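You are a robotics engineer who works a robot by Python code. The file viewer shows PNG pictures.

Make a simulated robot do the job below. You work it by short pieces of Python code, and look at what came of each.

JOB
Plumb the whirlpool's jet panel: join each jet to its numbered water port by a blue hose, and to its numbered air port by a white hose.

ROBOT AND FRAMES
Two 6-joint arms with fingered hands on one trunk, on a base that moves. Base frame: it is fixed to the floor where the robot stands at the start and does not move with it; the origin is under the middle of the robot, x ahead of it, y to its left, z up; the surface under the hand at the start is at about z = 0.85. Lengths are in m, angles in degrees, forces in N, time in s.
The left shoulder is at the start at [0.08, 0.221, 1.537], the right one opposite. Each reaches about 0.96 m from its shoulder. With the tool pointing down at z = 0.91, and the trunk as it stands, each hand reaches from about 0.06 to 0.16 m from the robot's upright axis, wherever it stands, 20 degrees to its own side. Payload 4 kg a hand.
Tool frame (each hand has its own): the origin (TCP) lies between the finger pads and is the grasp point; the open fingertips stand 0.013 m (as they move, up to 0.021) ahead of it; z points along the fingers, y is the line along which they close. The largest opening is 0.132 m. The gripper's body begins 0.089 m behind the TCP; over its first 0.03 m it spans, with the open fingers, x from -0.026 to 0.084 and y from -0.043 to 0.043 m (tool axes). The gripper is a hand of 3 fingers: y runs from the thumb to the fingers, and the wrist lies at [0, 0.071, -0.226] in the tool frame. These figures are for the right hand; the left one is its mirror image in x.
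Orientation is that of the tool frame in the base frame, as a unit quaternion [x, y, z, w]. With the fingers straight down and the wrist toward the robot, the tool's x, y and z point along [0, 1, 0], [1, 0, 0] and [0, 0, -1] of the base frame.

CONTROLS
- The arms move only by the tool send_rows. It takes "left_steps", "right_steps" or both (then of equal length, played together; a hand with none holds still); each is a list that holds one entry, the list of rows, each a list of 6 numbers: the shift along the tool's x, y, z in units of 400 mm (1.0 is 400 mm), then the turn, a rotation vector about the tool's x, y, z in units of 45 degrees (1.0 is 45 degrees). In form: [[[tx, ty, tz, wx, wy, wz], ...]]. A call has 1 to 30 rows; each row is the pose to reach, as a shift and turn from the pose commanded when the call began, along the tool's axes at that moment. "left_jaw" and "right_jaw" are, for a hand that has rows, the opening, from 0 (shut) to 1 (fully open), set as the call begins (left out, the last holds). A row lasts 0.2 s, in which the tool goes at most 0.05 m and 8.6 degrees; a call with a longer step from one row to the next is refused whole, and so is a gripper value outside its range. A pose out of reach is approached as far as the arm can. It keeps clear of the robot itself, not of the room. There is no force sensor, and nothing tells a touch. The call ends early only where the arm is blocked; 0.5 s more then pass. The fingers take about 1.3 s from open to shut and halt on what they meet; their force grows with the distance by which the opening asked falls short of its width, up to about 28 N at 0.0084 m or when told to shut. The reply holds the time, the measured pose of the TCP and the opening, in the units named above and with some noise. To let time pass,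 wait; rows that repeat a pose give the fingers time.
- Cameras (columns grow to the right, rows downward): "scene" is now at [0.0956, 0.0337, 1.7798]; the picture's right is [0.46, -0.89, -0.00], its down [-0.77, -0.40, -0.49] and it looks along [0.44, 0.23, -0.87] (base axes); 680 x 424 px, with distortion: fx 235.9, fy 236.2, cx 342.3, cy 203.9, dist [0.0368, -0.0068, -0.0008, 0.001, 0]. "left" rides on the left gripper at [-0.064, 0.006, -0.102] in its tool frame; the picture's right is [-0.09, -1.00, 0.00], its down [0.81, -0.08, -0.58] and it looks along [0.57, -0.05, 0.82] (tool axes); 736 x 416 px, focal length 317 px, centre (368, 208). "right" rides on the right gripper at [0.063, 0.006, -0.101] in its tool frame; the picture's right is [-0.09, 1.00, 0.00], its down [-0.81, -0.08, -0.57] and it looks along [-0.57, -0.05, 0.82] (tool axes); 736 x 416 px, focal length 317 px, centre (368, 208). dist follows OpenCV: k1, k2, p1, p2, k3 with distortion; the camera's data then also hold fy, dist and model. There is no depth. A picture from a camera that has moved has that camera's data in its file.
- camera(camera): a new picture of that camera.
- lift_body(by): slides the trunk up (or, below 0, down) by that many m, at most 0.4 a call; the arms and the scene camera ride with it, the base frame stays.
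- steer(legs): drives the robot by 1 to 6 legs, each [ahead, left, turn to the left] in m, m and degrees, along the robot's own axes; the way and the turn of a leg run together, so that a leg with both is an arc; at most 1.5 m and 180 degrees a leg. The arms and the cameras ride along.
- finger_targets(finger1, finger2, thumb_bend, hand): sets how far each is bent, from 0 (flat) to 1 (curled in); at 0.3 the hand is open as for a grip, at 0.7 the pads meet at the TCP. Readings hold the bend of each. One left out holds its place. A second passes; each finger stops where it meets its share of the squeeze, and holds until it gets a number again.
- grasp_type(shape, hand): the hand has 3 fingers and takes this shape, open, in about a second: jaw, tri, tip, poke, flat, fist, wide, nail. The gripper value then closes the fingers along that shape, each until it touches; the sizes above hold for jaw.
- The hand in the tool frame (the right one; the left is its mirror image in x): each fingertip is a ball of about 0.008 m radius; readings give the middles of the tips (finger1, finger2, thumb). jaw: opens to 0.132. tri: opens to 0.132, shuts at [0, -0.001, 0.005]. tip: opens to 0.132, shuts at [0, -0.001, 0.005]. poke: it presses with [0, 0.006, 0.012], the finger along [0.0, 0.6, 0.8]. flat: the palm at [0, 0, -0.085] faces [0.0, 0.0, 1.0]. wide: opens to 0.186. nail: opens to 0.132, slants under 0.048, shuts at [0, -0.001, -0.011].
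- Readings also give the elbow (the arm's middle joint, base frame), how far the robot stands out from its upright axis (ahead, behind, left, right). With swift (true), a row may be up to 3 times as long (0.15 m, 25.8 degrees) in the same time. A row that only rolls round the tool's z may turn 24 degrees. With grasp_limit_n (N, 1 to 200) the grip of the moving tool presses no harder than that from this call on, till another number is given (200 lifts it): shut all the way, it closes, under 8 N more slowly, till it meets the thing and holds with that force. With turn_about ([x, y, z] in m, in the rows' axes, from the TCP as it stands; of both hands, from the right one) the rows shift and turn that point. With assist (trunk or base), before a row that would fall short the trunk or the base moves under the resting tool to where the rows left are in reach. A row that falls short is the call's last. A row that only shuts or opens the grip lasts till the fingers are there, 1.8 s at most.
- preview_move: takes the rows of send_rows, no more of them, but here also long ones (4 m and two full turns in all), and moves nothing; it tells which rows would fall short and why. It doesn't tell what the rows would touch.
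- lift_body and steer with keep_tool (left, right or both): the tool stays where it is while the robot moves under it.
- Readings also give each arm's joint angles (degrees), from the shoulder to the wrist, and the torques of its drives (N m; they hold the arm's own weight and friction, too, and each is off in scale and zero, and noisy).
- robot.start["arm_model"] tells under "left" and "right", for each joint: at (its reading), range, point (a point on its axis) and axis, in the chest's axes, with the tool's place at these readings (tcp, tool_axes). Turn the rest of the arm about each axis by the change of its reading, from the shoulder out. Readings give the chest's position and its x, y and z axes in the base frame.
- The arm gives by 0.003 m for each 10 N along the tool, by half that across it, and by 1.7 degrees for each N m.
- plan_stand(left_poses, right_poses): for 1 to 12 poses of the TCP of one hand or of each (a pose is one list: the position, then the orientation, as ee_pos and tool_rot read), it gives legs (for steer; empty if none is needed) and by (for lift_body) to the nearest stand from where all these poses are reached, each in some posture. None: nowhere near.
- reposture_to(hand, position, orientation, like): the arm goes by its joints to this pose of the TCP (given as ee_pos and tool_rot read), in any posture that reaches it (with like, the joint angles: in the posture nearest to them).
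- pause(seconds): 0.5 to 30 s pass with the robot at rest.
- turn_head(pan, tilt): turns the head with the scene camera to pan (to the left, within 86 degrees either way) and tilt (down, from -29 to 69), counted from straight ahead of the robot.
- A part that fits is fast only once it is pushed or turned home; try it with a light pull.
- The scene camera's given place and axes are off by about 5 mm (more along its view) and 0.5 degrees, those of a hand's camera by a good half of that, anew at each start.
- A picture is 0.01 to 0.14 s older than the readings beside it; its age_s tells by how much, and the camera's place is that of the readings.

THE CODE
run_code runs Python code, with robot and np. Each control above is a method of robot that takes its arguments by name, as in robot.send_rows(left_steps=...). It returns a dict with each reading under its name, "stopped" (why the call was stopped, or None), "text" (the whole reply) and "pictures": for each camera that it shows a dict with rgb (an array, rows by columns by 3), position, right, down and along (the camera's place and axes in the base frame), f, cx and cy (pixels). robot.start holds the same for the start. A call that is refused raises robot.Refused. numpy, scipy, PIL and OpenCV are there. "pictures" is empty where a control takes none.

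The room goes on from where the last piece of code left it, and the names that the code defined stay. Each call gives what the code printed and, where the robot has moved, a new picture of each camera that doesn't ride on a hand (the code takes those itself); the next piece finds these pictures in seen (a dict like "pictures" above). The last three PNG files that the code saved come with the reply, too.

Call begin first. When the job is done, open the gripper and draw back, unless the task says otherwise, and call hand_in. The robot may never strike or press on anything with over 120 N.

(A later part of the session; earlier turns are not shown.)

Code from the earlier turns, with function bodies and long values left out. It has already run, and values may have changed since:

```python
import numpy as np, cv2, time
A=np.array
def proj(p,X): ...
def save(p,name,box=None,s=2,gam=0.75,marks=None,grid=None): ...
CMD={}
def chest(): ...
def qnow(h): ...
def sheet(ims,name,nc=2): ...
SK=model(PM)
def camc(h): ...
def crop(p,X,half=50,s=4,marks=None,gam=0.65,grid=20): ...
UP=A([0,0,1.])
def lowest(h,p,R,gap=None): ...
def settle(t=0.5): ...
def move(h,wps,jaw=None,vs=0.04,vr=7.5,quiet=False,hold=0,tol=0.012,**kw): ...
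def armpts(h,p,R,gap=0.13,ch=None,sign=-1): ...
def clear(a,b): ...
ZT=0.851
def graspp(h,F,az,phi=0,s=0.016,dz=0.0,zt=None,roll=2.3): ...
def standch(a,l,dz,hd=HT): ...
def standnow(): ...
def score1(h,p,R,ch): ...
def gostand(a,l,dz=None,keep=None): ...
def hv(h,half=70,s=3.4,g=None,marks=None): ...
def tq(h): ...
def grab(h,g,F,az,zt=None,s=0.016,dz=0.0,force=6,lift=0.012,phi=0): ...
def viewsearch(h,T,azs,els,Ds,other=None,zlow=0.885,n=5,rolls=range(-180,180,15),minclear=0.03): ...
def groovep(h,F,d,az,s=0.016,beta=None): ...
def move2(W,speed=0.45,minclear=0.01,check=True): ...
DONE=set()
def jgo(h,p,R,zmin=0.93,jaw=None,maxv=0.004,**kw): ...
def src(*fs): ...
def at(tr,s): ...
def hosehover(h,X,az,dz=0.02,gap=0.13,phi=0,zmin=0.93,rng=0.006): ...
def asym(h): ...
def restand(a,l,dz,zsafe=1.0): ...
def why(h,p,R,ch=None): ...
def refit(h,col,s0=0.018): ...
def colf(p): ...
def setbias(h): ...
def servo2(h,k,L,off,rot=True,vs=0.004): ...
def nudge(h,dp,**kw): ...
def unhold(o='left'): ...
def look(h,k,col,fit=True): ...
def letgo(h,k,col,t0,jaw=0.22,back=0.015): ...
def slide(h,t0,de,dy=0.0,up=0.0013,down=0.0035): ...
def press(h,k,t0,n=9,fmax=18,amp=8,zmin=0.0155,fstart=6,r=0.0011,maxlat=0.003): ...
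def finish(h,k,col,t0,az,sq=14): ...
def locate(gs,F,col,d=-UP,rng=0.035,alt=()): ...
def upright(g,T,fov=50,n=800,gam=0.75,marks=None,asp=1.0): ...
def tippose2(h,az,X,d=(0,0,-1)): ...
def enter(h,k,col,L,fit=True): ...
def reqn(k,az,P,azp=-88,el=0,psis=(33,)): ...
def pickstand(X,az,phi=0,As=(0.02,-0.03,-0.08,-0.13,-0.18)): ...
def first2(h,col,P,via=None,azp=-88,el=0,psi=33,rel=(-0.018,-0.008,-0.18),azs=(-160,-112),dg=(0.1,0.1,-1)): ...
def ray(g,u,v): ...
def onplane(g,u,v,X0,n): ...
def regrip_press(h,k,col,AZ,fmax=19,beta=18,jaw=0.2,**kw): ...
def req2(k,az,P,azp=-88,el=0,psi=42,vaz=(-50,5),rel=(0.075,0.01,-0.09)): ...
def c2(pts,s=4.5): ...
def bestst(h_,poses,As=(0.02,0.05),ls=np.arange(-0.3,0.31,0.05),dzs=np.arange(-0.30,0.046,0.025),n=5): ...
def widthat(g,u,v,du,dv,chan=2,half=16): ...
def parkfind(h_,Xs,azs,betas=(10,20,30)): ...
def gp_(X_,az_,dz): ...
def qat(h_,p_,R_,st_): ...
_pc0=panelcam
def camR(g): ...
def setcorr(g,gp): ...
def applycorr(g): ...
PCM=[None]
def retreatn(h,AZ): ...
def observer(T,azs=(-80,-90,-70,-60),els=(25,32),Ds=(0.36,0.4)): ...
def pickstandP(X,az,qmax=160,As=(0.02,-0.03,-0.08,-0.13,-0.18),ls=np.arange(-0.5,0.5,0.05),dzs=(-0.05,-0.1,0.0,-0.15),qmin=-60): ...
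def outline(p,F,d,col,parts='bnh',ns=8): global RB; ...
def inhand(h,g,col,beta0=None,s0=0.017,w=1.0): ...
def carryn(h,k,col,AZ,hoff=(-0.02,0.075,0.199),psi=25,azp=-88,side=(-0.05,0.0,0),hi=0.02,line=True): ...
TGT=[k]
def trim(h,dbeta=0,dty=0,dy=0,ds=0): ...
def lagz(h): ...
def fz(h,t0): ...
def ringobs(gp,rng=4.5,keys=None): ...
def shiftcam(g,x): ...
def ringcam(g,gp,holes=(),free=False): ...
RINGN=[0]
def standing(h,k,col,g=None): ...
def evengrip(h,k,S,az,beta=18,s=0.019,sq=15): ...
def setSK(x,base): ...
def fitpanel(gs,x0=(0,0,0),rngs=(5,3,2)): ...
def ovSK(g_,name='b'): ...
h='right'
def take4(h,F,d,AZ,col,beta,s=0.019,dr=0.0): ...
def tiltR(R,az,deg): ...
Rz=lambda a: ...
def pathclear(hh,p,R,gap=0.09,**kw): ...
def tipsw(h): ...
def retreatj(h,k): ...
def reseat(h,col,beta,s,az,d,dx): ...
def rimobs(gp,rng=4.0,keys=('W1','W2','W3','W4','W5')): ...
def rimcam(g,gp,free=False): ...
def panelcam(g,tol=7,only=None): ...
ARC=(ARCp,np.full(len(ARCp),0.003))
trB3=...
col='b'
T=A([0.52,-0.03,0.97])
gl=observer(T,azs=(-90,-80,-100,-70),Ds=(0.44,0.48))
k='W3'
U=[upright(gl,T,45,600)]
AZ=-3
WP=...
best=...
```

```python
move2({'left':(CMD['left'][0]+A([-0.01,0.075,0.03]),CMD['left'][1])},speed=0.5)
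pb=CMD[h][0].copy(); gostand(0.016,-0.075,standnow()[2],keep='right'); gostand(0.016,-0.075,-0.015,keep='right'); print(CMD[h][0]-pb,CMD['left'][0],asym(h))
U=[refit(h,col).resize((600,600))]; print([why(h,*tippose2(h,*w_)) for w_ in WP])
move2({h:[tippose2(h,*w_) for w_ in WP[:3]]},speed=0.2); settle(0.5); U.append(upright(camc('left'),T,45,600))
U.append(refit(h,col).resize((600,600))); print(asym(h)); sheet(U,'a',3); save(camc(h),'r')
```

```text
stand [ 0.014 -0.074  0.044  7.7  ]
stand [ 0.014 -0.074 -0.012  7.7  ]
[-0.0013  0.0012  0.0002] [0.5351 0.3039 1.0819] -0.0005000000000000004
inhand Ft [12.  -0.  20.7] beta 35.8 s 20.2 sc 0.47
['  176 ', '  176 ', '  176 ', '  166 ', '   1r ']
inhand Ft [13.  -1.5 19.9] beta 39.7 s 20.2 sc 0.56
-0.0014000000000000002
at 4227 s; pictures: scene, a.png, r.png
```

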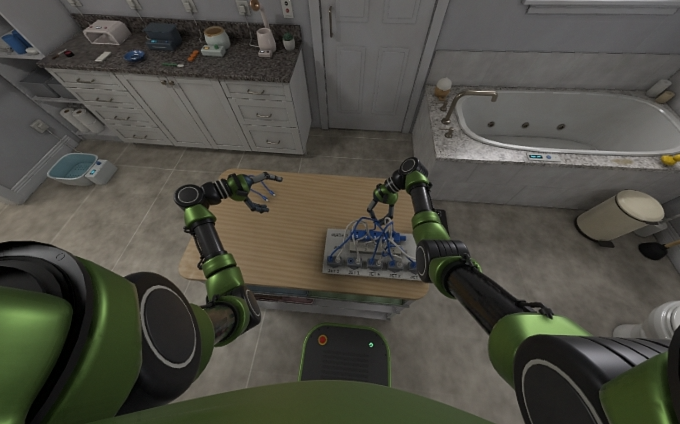

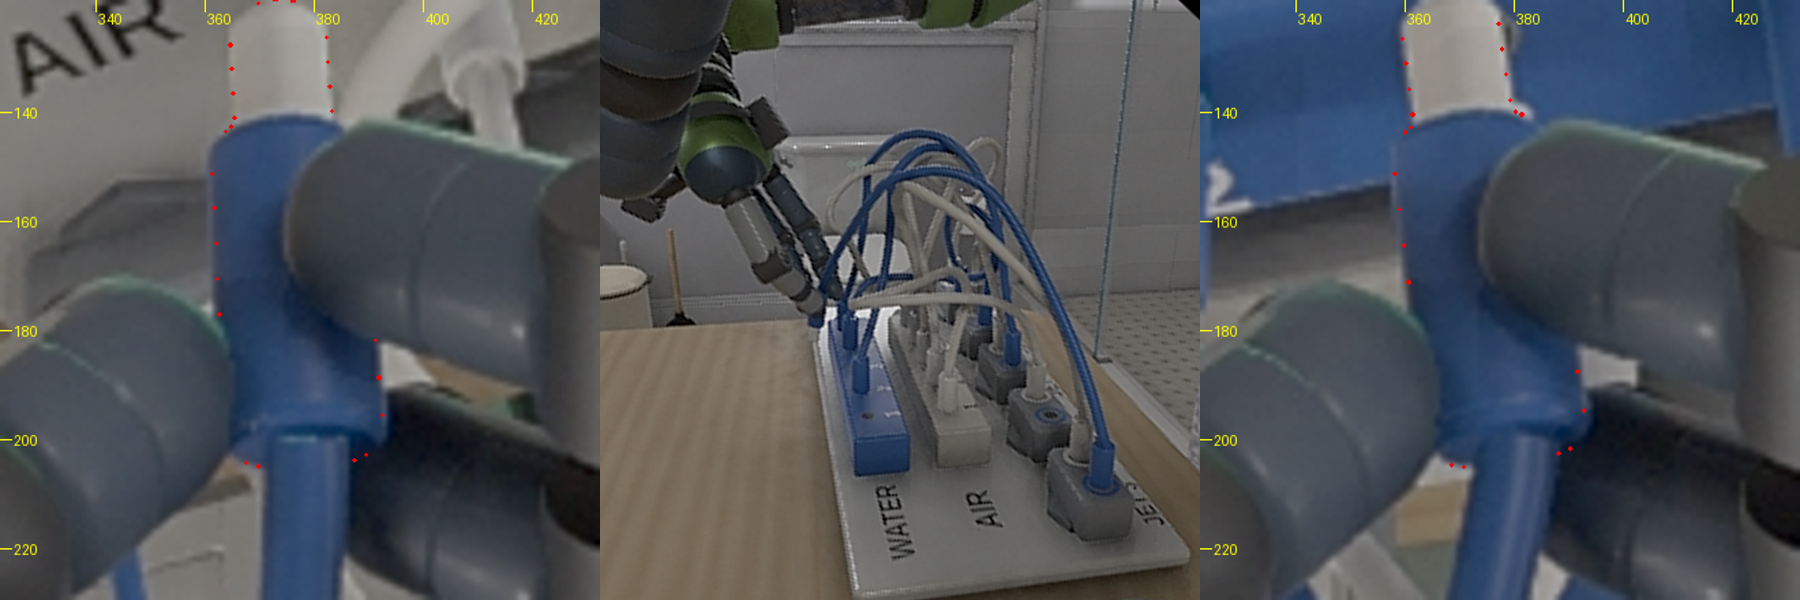

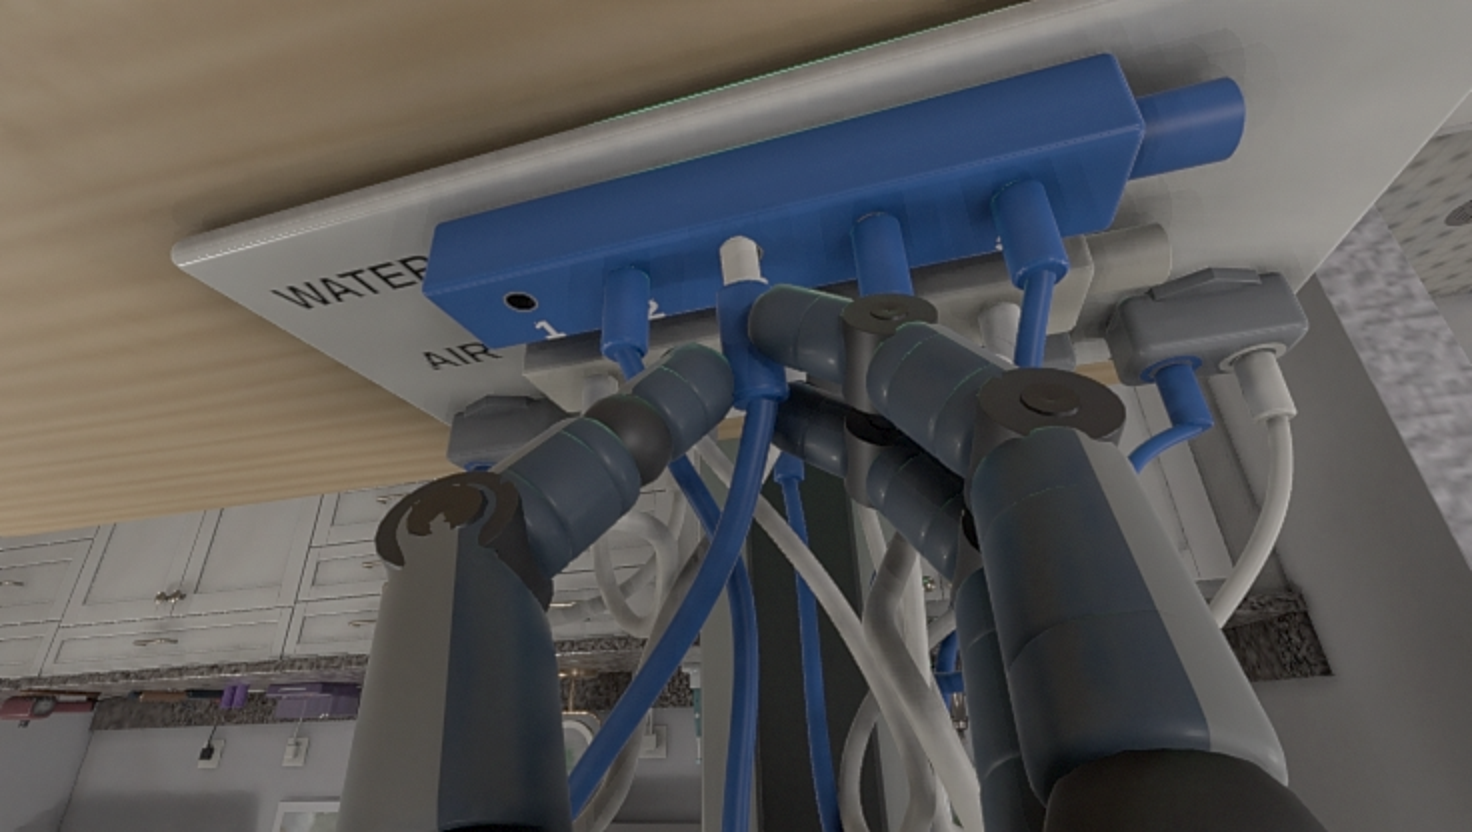

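```python
s0=standnow()
for dz in(-0.012,-0.04,-0.07):
  for az_ in(-3,-10,-17):
    ch=standch(s0[0],s0[1],dz); print(dz,az_,why(h,*CMD[h],ch),[why(h,*tippose2(h,az_,SK[k]+UP*z_,(t_,0,-1)),ch) for z_,t_ in((0.013,0),(-0.01,0),(-0.01,-0.08))])
```

```text
-0.012 -3   186  ['   6r ', '  -1r ', '  --- ']
-0.012 -10   186  ['  12r ', '   4r ', '  --- ']
-0.012 -17   186  ['  19r ', '  10r ', '   0r ']
-0.04 -3   146  ['  116 ', '   8r ', '  --- ']
-0.04 -10   146  ['  136 ', '  14r ', '   2r ']
-0.04 -17   146  ['  166 ', '  196 ', '   9r ']
-0.07 -3   106  ['   76 ', '  106 ', '   5r ']
-0.07 -10   106  ['  106 ', '  136 ', '  12r ']
-0.07 -17   106  ['  136 ', '  156 ', '  156 ']
at 4227 s; pictures: none, as the robot has not moved
```

```python
move(h,CMD[h],jaw=0,hold=2,grasp_limit_n=11,quiet=True)
gostand(s0[0],s0[1],-0.046,keep='right'); AZ=-7
i0=refit(h,col); print(asym(h),why(h,*tippose2(h,AZ,SK[k]+UP*0.011)))
move2({h:[tippose2(h,AZ,SK[k]+UP*0.011,(0.03,0,-1))]},speed=0.2); settle(0.5)
PCM[0]=None; setbias(h); L=look(h,k,col); print(RINGN,asym(h)); sheet([i0,L['im']],'a',3); save(camc(h),'r')
```

```text
stand [ 0.014 -0.074 -0.048  7.7  ]
inhand Ft [12.9 -1.7 20. ] beta 39.3 s 20.2 sc 0.57
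-0.0011999999999999997   116 
W3 n=0* tip [ 1.2  1.6 12. ] tilt [2.4 0.6] beta 39.4 Ft [13. -2. 20.] sc 0.56
[14] -0.0011999999999999997
at 4232 s; pictures: scene, a.png, r.png
```

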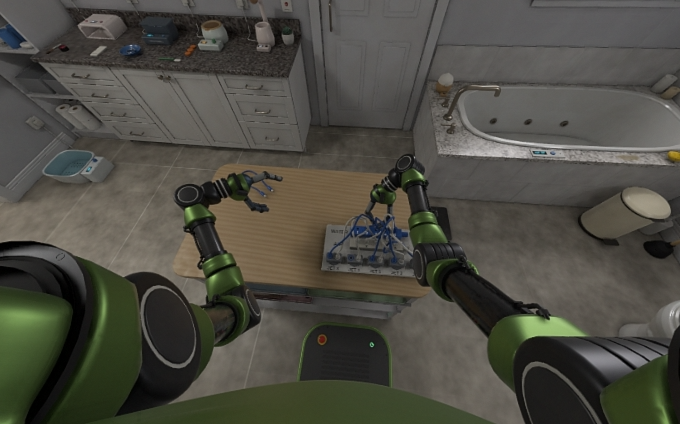

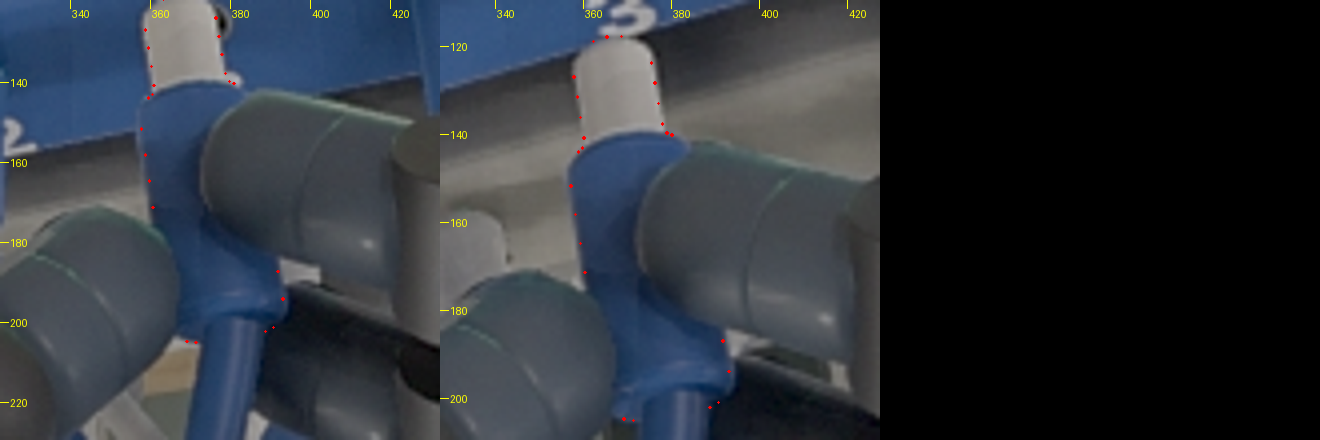

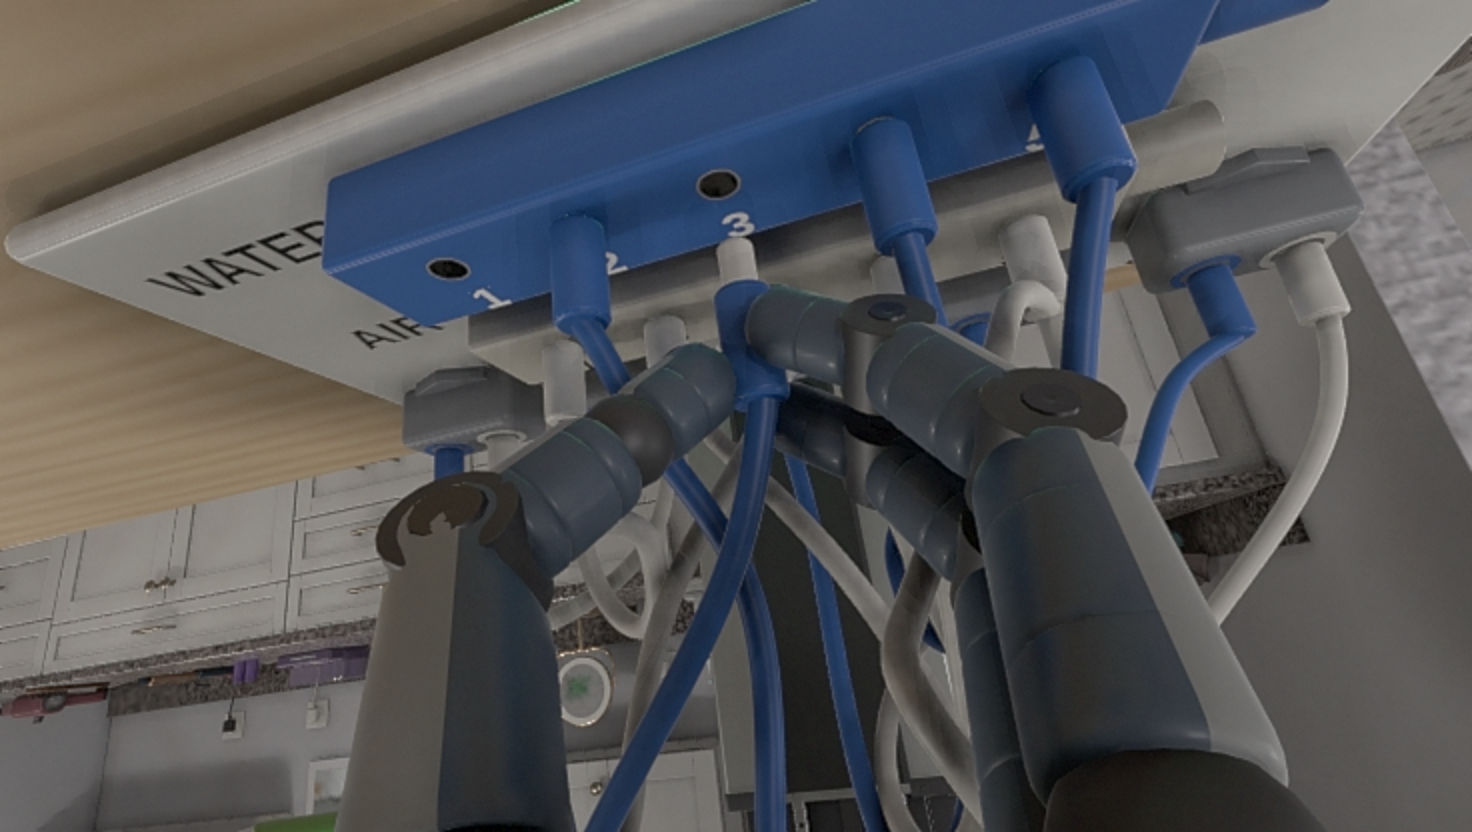

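```python
g=camc(h); print(proj(g,SK['W3']),proj(g,SK['W1'])); gp,o,e=_pc0(g,15,None); print(o,(A(gp['position'])-A(g['position']))*1000)
gr,n,info=rimcam(g,gp); print(n,info,proj(gr,SK['W3']),(A(gr['position'])-A(g['position']))*1000)
if n>=14:
    setcorr(g,gr); L=look(h,k,col,fit=False); servo2(h,k,L,UP*0.005,vs=0.003); L=look(h,k,col); print(RINGN,asym(h)); sheet([crop(L['gp'],(370,130),45,6.6,[proj(L['gp'],SK[k])]),L['im'].resize((594,594))],'a',2)
```

```text
[366.3319 100.1516] [232.923  140.5815]
[('W1', array([223.9584, 134.3912])), ('W3', array([358.8233,  91.9779]))] [-3.6712 -2.3755  2.0439]
60 {'W1': 30, 'W3': 30, 'rms': 0.08} [358.8448  92.1337] [-3.6549 -2.4858  1.6777]
W3 n=2 tip [-2.8 -1.  14.1] tilt [2.2 0.5] beta 39.4 Ft [13. -2. 20.] sc 0.00
W3 n=2 tip [-0.6 -0.8  4.1] tilt [ 0.  -0.1] beta 39.6 Ft [13.1 -2.1 20. ] sc 0.51
[108] -0.0011999999999999997
at 4234 s; pictures: scene, a.png
```

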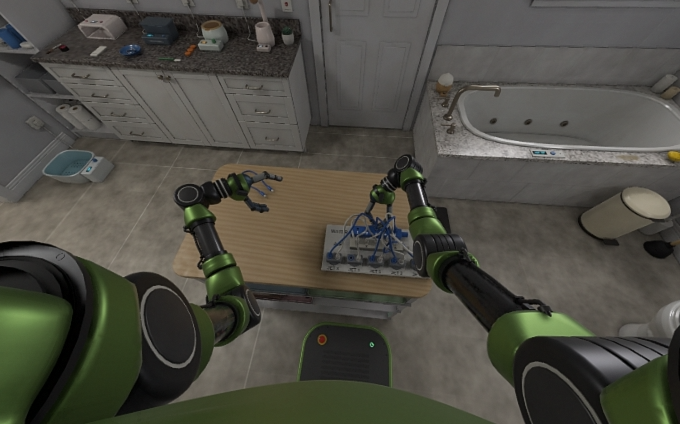

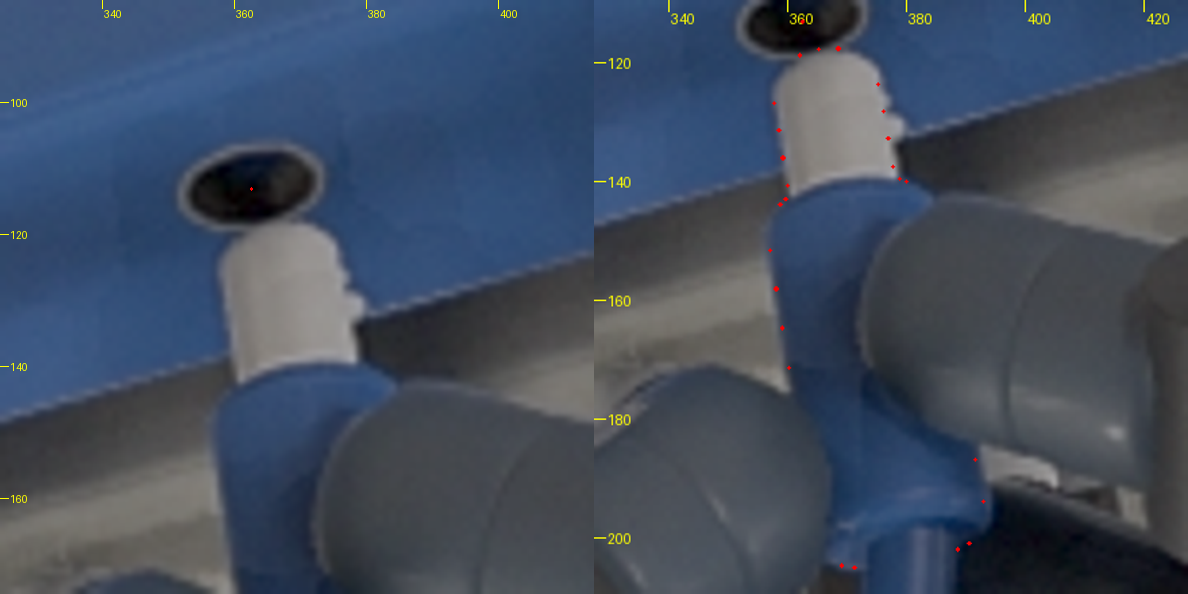

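```python
trim(h,dbeta=-0.5); ims=[]
def hc2(h): return crop(camc(h),(368,130),30,6.6)
L=look(h,k,col,fit=False); servo2(h,k,L,A([0.0004,0,0.002]),rot=False,vs=0.002); L=look(h,k,col,fit=False); ims.append(hc2(h)); t0=tq(h)
servo2(h,k,L,A([0.0004,0,0.0003]),rot=False,vs=0.002); L=look(h,k,col,fit=False); ims.append(hc2(h)); fs=[fz(h,t0)]
for i in range(3):
    dv=A([0,0,-0.0016]); dv[1]=np.clip(-(L['tip']-SK[k])[1],-0.0005,0.0005)*(i==0)
    nudge(h,dv,vs=0.002,quiet=True); settle(); fs.append(fz(h,t0)); L=look(h,k,col,fit=False); ims.append(hc2(h))
    if fs[-1]>4: break
print(np.round(fs,1),asym(h)); sheet(ims,'a',3)
```

```text
W3 n=2 tip [-0.8 -0.8  4.1] tilt [-0.5 -0.1] beta 39.1 Ft [12.9 -2.1 20.1] sc 0.00
W3 n=1* tip [0.6 0.4 2.1] tilt [-0.5 -0.2] beta 39.1 Ft [12.9 -2.1 20.1] sc 0.00
W3 n=1* tip [1.1 0.1 0.4] tilt [-0.5 -0.3] beta 39.1 Ft [12.9 -2.1 20.1] sc 0.00
W3 n=1* tip [ 1.8 -0.5 -1.2] tilt [-0.6 -0.1] beta 39.1 Ft [12.9 -2.1 20.1] sc 0.00
W3 n=1* tip [ 1.  -0.5 -1.9] tilt [-0.6 -0. ] beta 39.1 Ft [12.9 -2.1 20.1] sc 0.00
W3 n=1* tip [ 0.9 -0.2 -3.5] tilt [-0.4 -0. ] beta 39.1 Ft [12.9 -2.1 20.1] sc 0.00
[-1.3 -1.6  1.   3.9] -0.0006999999999999992
at 4239 s; pictures: scene, a.png
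```

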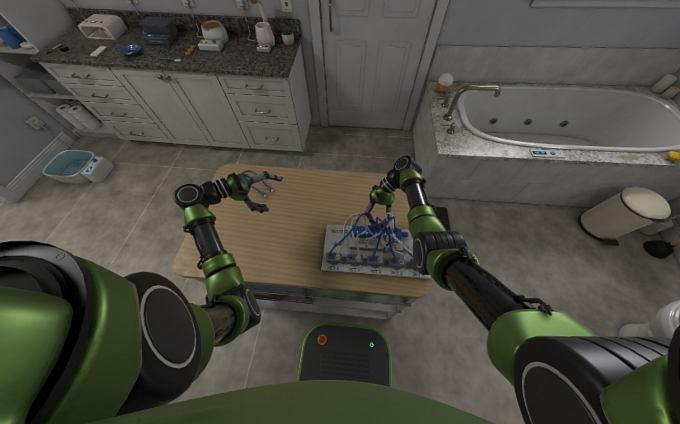

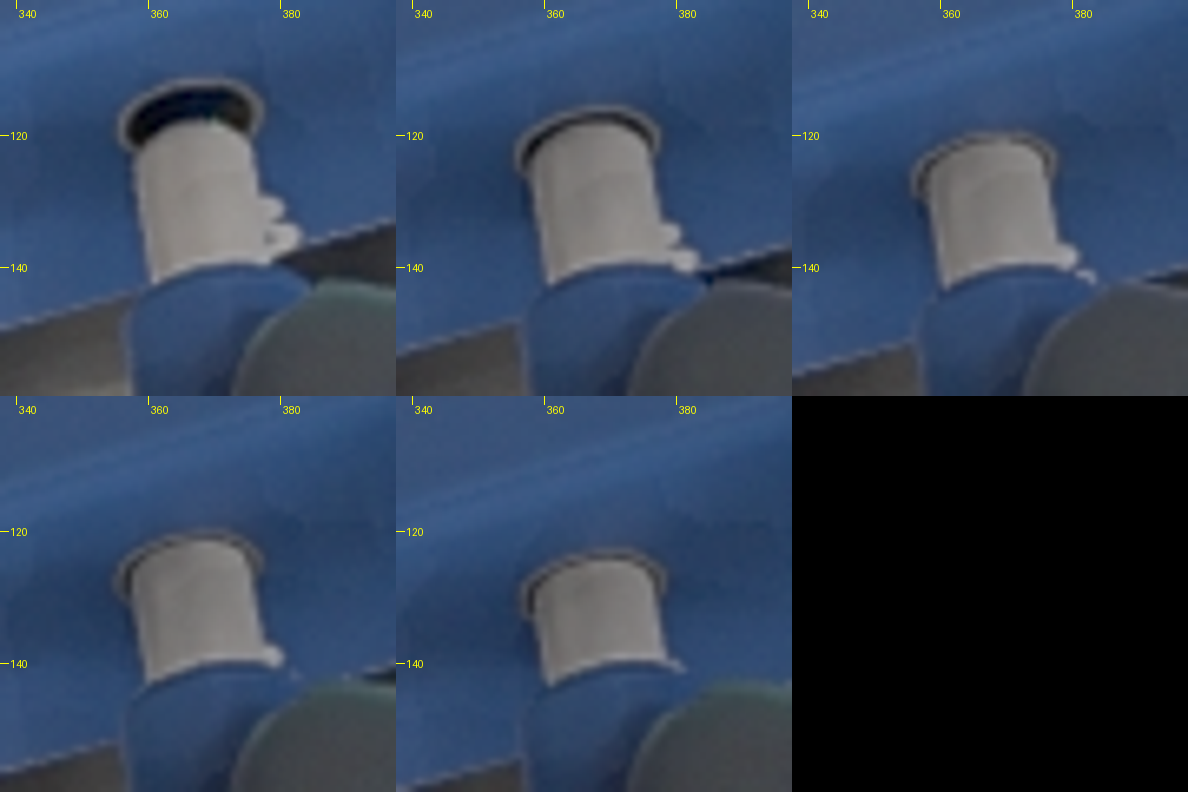

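```python
ims=press(h,k,t0,n=2,fmax=8,fstart=2,amp=4); print(asym(h))
move(h,CMD[h],jaw=0,hold=3,grasp_limit_n=16,quiet=True); settle(); print(asym(h))
ims+=press(h,k,t0,n=4,fmax=17,amp=5,zmin=0.0165); S=standing(h,k,col)
sheet([i.resize((330,330)) for i in ims[-6:]+[S['im'],hc2(h)]],'a',4)
```

```text
2(-1,1)z28 5(-1,0)z27 [[0.012, 0.0071, 0.0043], [-0.0119, 0.0078, 0.0051], [-0.0001, -0.0119, 0.0032]]
-0.0006999999999999992
-0.0007999999999999995
10(-1,1)z25 5(-0,1)z22 10(-3,1)z21 15(-3,-0)z21 [[0.0124, 0.007, 0.0054], [-0.0119, 0.0078, 0.0051], [0.0006, -0.0114, 0.0011]]
standing W3 n=1 r=62 gap -0.9 mm tilt [ 0.6 -0. ] off [-0.  -0.1] sc 0.29
at 4256 s; pictures: scene, a.png
```

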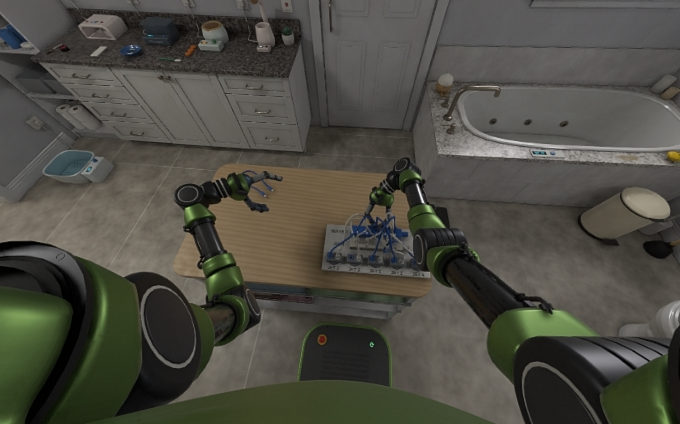

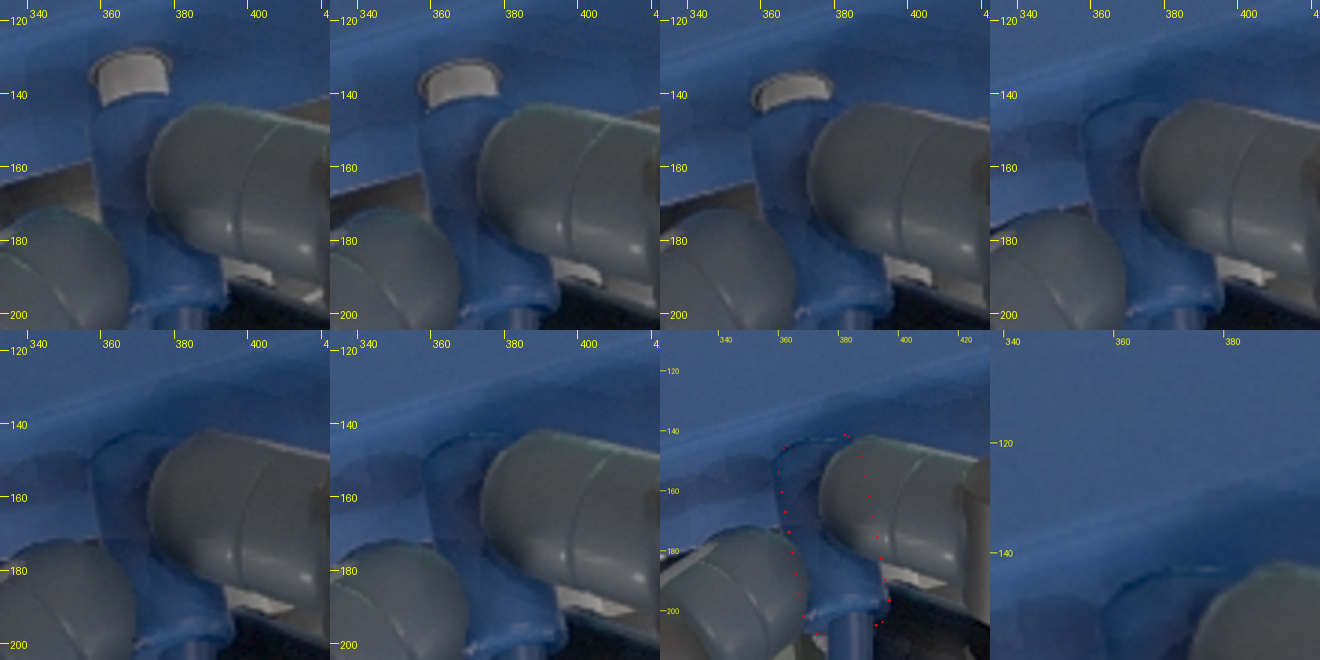

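```python
S,i2=letgo(h,k,col,t0,jaw=0.15); DONE.add('W3')
p0,R0=CMD[h]; move(h,[(p0+A([0.018,-0.002,0.012]),tiltR(R0,AZ,4))],vs=0.004,vr=2,quiet=True); settle()
g=camc(h); gp,o,e=panelcam(g); save(gp,'r'); sheet([i.resize((330,330)) for i in i2]+[crop(gp,SK[k_]+UP*0.008,30,5.5) for k_ in('W3','W2')],'a',4)
```

```text
standing W3 n=1 r=60 gap -0.3 mm tilt [-1.3 -0.1] off [ 0.1 -0. ] sc 0.45
at 4263 s; pictures: scene, r.png, a.png
```

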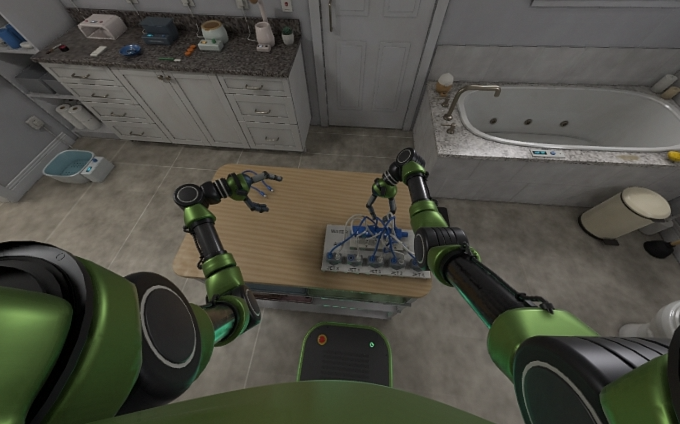

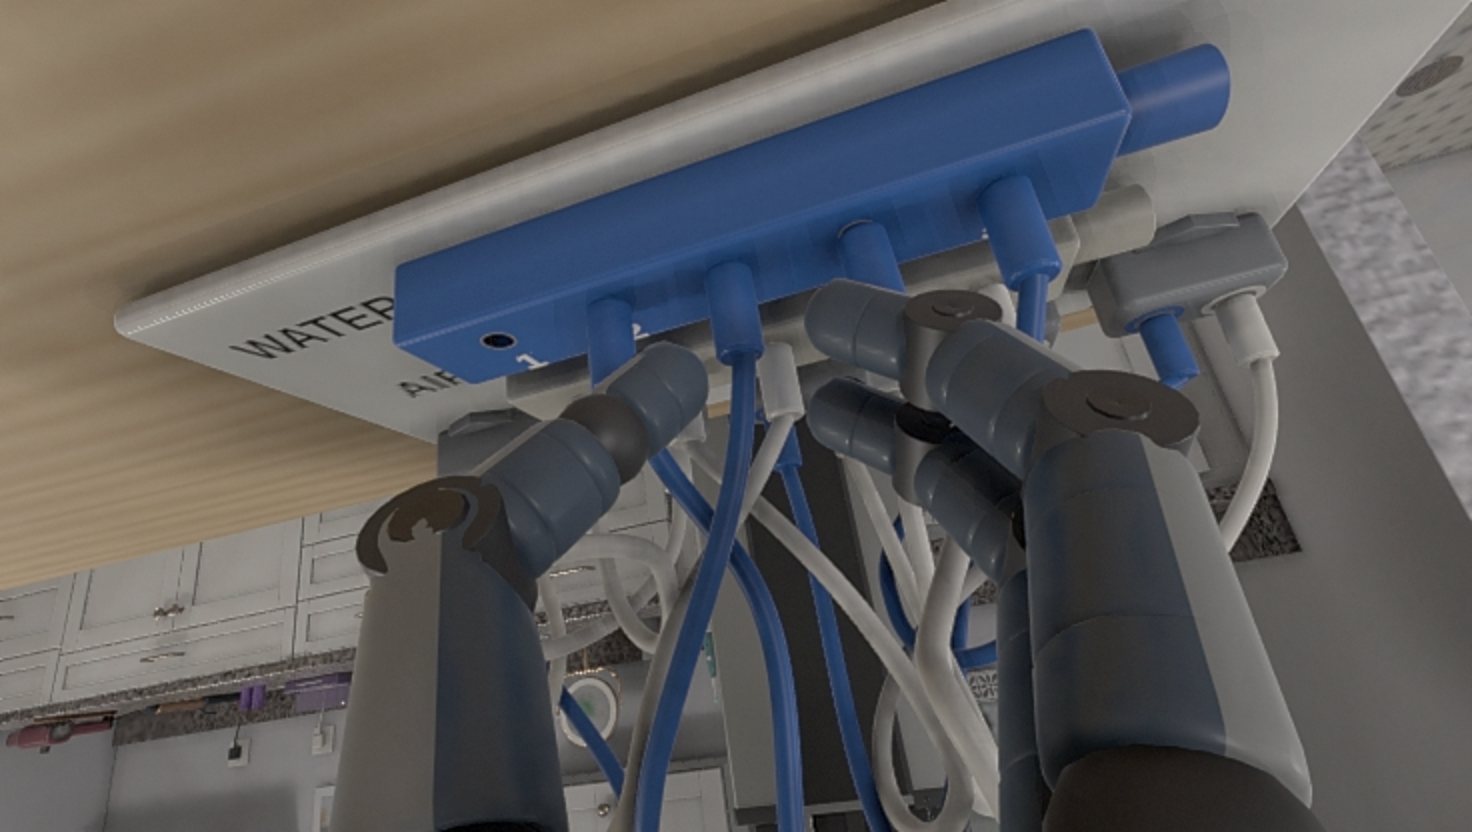

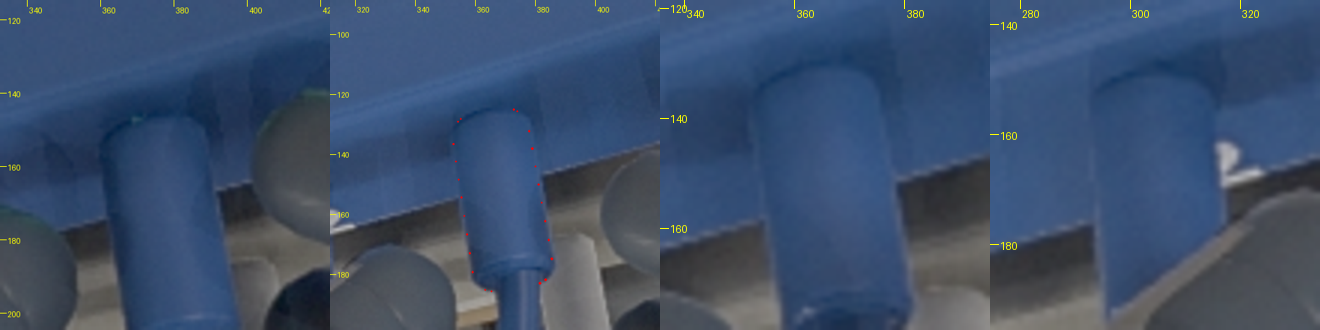

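```python
TGT[0]=None; p0,R0=CMD[h]
move(h,[(p0+A([0.02,-0.005,0.025]),tiltR(R0,AZ,6)),(p0+A([0.045,-0.02,0.075]),Rz(-10)*tiltR(R0,AZ,12))],vs=0.008,vr=3,quiet=True)
gostand(standnow()[0],standnow()[1],0.044)
p0,R0=CMD[h]; p1,R1=groovep(h,A([0.58,-0.52,1.16]),-UP,-80,beta=12); print(why(h,p1,R1))
move2({h:[(p0+A([0.0,-0.07,0.03]),Rz(-15)*R0),(p1,R1)]},speed=0.6); move(h,CMD[h],jaw=0.6,hold=3,quiet=True)
ARCp=np.r_[ARC[0],A([[0.47,0.0,1.05],[0.52,-0.05,1.03],[0.42,0.05,1.01]])]; OBST=(ARCp,np.full(len(ARCp),0.012)); ARC=(ARCp,np.full(len(ARCp),0.003))
X,az=at(trB3,0.108); print(X,az)
for az_ in(60,55,50):
    out=[]
    for l_ in np.arange(-0.1,0.45,0.05):
        for dz in(-0.1,-0.125,-0.15,-0.175,-0.2):
            ch=standch(0.02,l_,dz); out.append((round(min(score1('left',*graspp('left',X,az_,s=0,dz=d_),ch) for d_ in(0,0.04)),1),round(l_,2),dz))
    print(az_,sorted(out)[::-1][:3])
```

```text
stand [ 0.014 -0.074  0.042  7.7  ]
  176 
[0.6856 0.5486 0.854 ] 60.578694391407865
60 [(-99, np.float64(0.4), -0.1), (-99, np.float64(0.4), -0.125), (-99, np.float64(0.4), -0.15)]
55 [(-99, np.float64(0.4), -0.1), (-99, np.float64(0.4), -0.125), (-99, np.float64(0.4), -0.15)]
50 [(-99, np.float64(0.4), -0.1), (-99, np.float64(0.4), -0.125), (-99, np.float64(0.4), -0.15)]
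at 4275 s; pictures: scene
```

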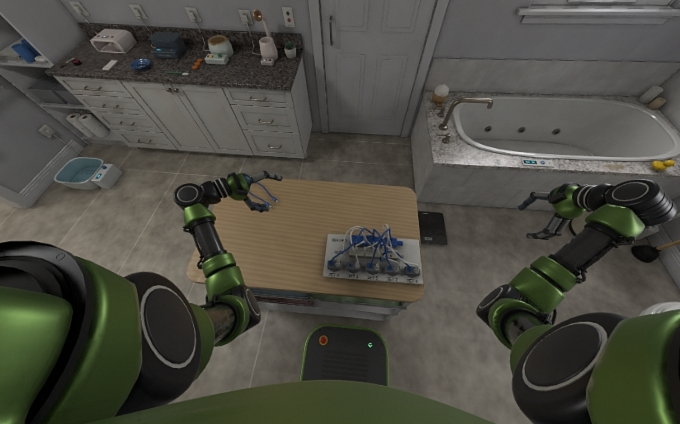

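```python
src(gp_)
gostand(0.015,0.22,0.044); print(CMD['left'][0],CMD['right'][0],clear(armpts(h,*CMD[h],0.09),OBST))
T=A([0.68,0.50,ZT]); cand=viewsearch('left',T,[0,30,-30,60,-60],[75,65],[0.27,0.3],zlow=0.97,n=3)
c=cand[0]; jgo('left',c[7],c[8],zmin=0.97); settle(); gl=camc('left'); save(gl,'l',grid=50,marks=proj(gl,trB3[0][::20])); print(qnow('left').round(0))
```

```text
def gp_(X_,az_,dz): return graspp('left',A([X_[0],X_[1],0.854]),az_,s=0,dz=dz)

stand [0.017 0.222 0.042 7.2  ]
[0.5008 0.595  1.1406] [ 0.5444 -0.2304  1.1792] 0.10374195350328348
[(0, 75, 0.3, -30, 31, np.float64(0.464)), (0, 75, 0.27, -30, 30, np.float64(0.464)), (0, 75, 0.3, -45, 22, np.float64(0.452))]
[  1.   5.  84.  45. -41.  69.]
at 4282 s; pictures: scene, l.png
```

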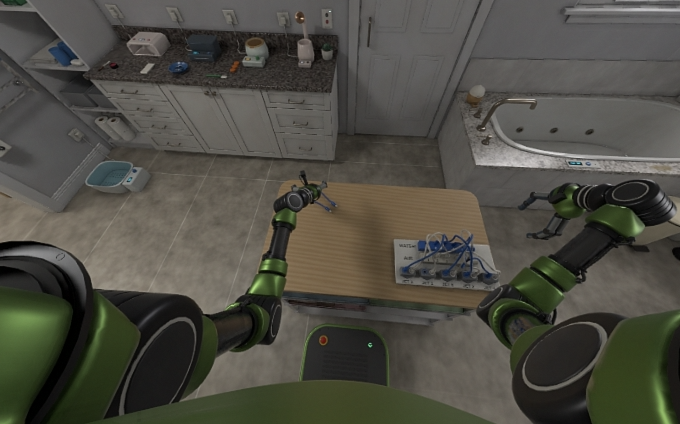

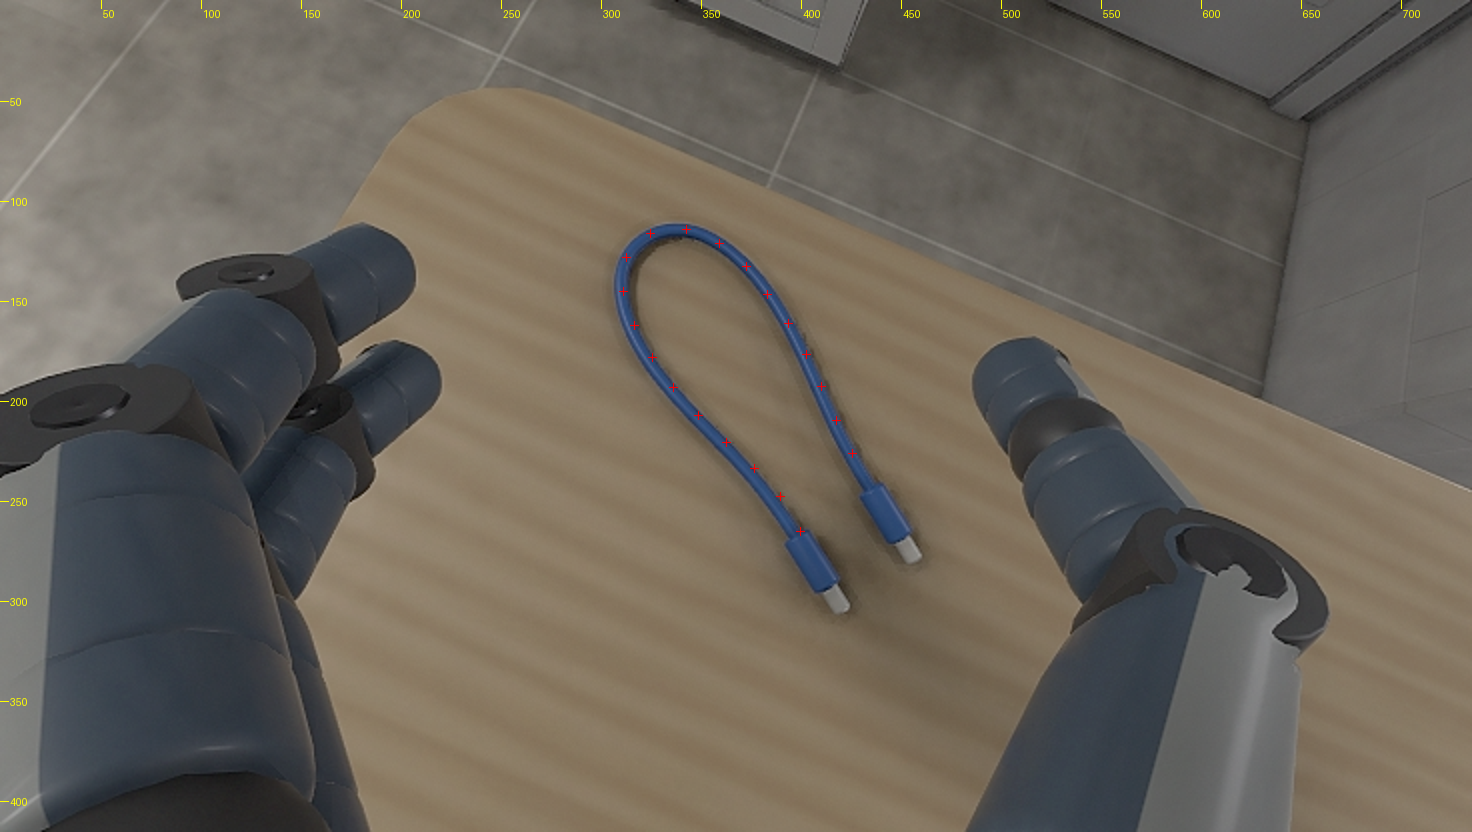

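```python
X,az=at(trB3,0.112); azf=az+180; print(X,azf)
lay=(0.58,0.42)
poses=[graspp('left',X,azf,s=0,dz=d_) for d_ in(0,0.08)]+[gp_((0.6,0.48),215,0.15),gp_((0.50,0.42),185,0.14),gp_(lay,185,0.0),gp_(lay,8,0.0),gp_(lay,8,0.06)]
out=[]
for l_ in np.arange(-0.05,0.55,0.05):
    for dz in(-0.05,-0.075,-0.1,-0.125,-0.15):
        ch=standch(0.018,l_,dz); ms=[score1('left',*p_,ch) for p_ in poses]; out.append((round(min(ms[:5]),1),round(min(ms[5:]),1),round(l_,2),dz))
print(sorted(out)[::-1][:5]); print(sorted(out,key=lambda o:-min(o[:2]))[:5])
st=(0.018,)+sorted(out,key=lambda o:-min(o[:2]))[0][2:]; print([qat('left',*p_,st) for p_ in poses])
```

```text
[0.6878 0.5524 0.854 ] 239.08643203634838
[(np.float64(11.1), np.float64(1.1), np.float64(0.4), -0.15), (np.float64(10.1), np.float64(3.1), np.float64(0.35), -0.125), (np.float64(8.1), -99, np.float64(0.45), -0.15), (np.float64(7.4), np.float64(0.9), np.float64(0.4), -0.125), (np.float64(7.2), np.float64(-0.2), np.float64(0.35), -0.15)]
[(np.float64(5.9), np.float64(6.4), np.float64(0.3), -0.1), (np.float64(5.4), np.float64(7.2), np.float64(0.25), -0.1), (np.float64(4.0), np.float64(6.7), np.float64(0.35), -0.1), (np.float64(10.1), np.float64(3.1), np.float64(0.35), -0.125), (np.float64(6.3), np.float64(3.0), np.float64(0.3), -0.125)]
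[[[-2.0, 42.0, 35.0, 29.0, -50.0, 130.0]], [[-2.0, 38.0, 56.0, 24.0, -65.0, 139.0]], [[-7.0, 27.0, 87.0, 30.0, -90.0, 131.0]], [[-13.0, 17.0, 101.0, 39.0, -106.0, 115.0]], [[-12.0, 27.0, 62.0, 38.0, -83.0, 97.0]], [[-24.0, 35.0, 48.0, -34.0, -99.0, -66.0]], [[-24.0, 33.0, 61.0, -36.0, -109.0, -73.0]]]
at 4282 s; pictures: none, as the robot has not moved
```

```python
def parkfor(st,hh='right',n=3):
    s0=A(standnow()[:3]); dv=A(st)-s0; yaw=np.radians(standnow()[3]); out=[]; c=chest()[0]
    for x_ in(0.35,0.45,0.55):
      for y_ in(-0.25,-0.35,-0.45):
        for z_ in(-0.36,-0.30,-0.24):
          for a in(-60,-90,-120):
            for b in(20,35,50):
                p,R=groovep(hh,c+A([x_,y_,z_]),-UP,a,beta=b); m=score1(hh,p,R,chest())
                if m<8: continue
                P_,r_=armpts(hh,p,R,0.08); sh=A([dv[0]*np.cos(yaw)*0+dv[0],dv[1],dv[2]])
                cl=min(clear((P_+sh*t_,r_),OBST) for t_ in(A([0,0,0]),A([1,1,0]),A([1,1,1]))); low=(P_[:,2]-r_).min()+min(0,dv[2])
                if low>0.95: out.append((min(cl,0.08)*200+min(m,15)-10*np.linalg.norm(p-CMD[hh][0]),round(cl,3),round(m),x_,y_,z_,a,b,p,R))
    out.sort(key=lambda t:-t[0]); print([o[1:8] for o in out[:n]]); return out[0][8:]
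st=(0.018,0.35,-0.125); p1,R1=parkfor(st); pc=pathclear(h,p1,R1,zmin=1.12); print(pc)
assert pc[0]>1 and pc[-1]>0.02
jgo(h,p1,R1,zmin=1.12)
restand(*st,zsafe=0.96); print(CMD['right'][0],clear(armpts(h,*CMD[h],0.09),OBST))
g,X,azf,im=hosehover('left',X,azf,rng=0.008,zmin=0.93,gap=0.12); print(X,azf,qnow('left').round(0)); im.save('a.png')
```

```text
[(np.float64(0.085), 18, 0.55, -0.45, -0.24, -120, 50), (np.float64(0.094), 19, 0.55, -0.35, -0.24, -120, 50), (np.float64(0.097), 14, 0.55, -0.25, -0.3, -120, 35)]
(16, 3, array([  57.,   29.,  111.,   51.,  -96., -154.]), np.float64(0.106))
stand [ 0.019  0.356 -0.125  7.2  ]
[ 0.526  -0.1041  1.1895] 0.08186342307696275
ridge off -4.0 mm az 239 sc 0.50
[0.6844 0.5545 0.854 ] 239.08643203634838 [ -7.  39.  49.  22. -57. 142.]
at 4315 s; pictures: scene, a.png
```

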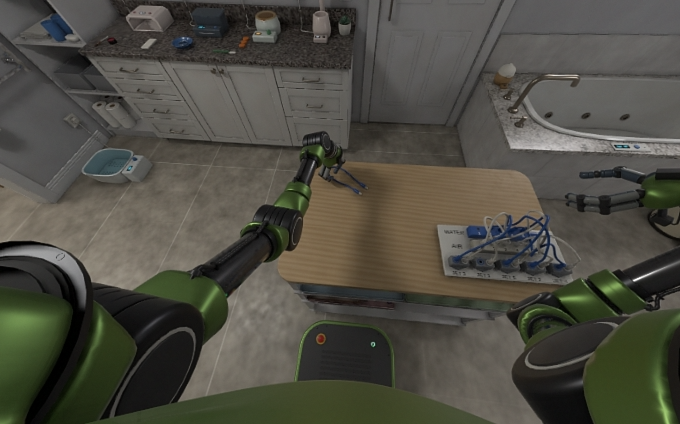

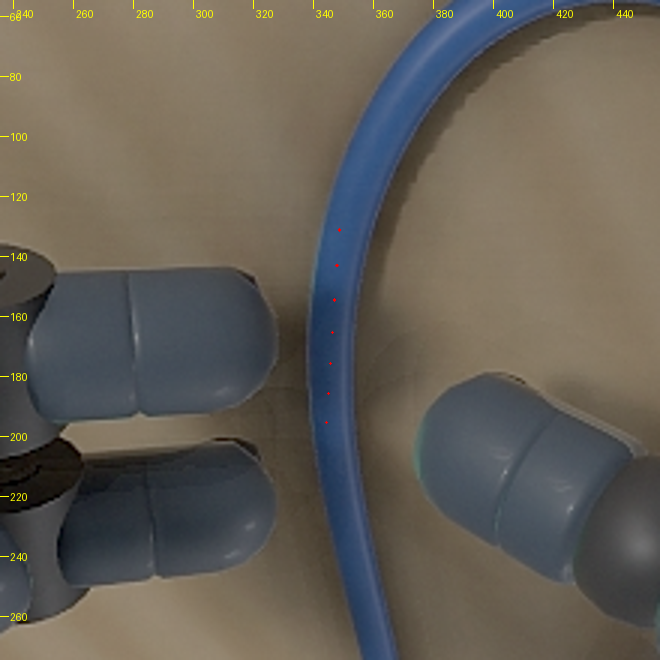

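```python
Wp=[gp_((0.65,0.52),235,0.08),gp_((0.58,0.46),210,0.135),gp_((0.51,0.42),185,0.135),gp_((0.52,0.42),185,0.10),gp_((0.555,0.42),185,0.05),gp_((0.58,0.42),185,0.02),gp_((0.587,0.42),185,0.003)]
print([why('left',*w_) for w_ in Wp])
ims=grab('left',g,X,azf,s=0,force=8,lift=0.03)
move2({'left':Wp[:3]},speed=0.3); settle(0.7); move2({'left':Wp[3:]},speed=0.2); settle(0.5); ims.append(hv('left'))
move('left',CMD['left'],jaw=0.12,hold=5,quiet=True,grasp_limit_n=200); settle(); ims.append(hv('left'))
nudge('left',[0,0,0.03],vs=0.005,quiet=True); move2({'left':(CMD['left'][0]+A([0.0,0.0,0.08]),CMD['left'][1])},speed=0.6)
move('left',CMD['left'],jaw=0.7,hold=4,quiet=True)
T=A([0.55,0.40,ZT]); cand=viewsearch('left',T,[0,30,-30,60,-60],[75,65],[0.25,0.28],zlow=0.94,n=2)
c=cand[0]; jgo('left',c[7],c[8],zmin=0.94); settle(); gl=camc('left'); save(gl,'l',grid=50); print(qnow('left').round(0)); sheet([i.resize((330,330)) for i in ims],'a',4)
```

```text
['  267 ', '  246 ', '  116 ', '  166 ', '  246 ', '  306 ', '  32i ']
touch dtq [-0.7 -1.2] lag [ 0.4 -0.7  2.8]
tips [[-0.012, 0.0061, -0.0106], [0.012, 0.0056, -0.01], [-0.0002, -0.0086, -0.011]] 0.0
[(0, 75, 0.25, 0, 22, np.float64(0.377)), (0, 75, 0.28, -15, 19, np.float64(0.354))]
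[-25.  -3. 116.  30. -63.  82.]
at 4348 s; pictures: scene, l.png, a.png
```

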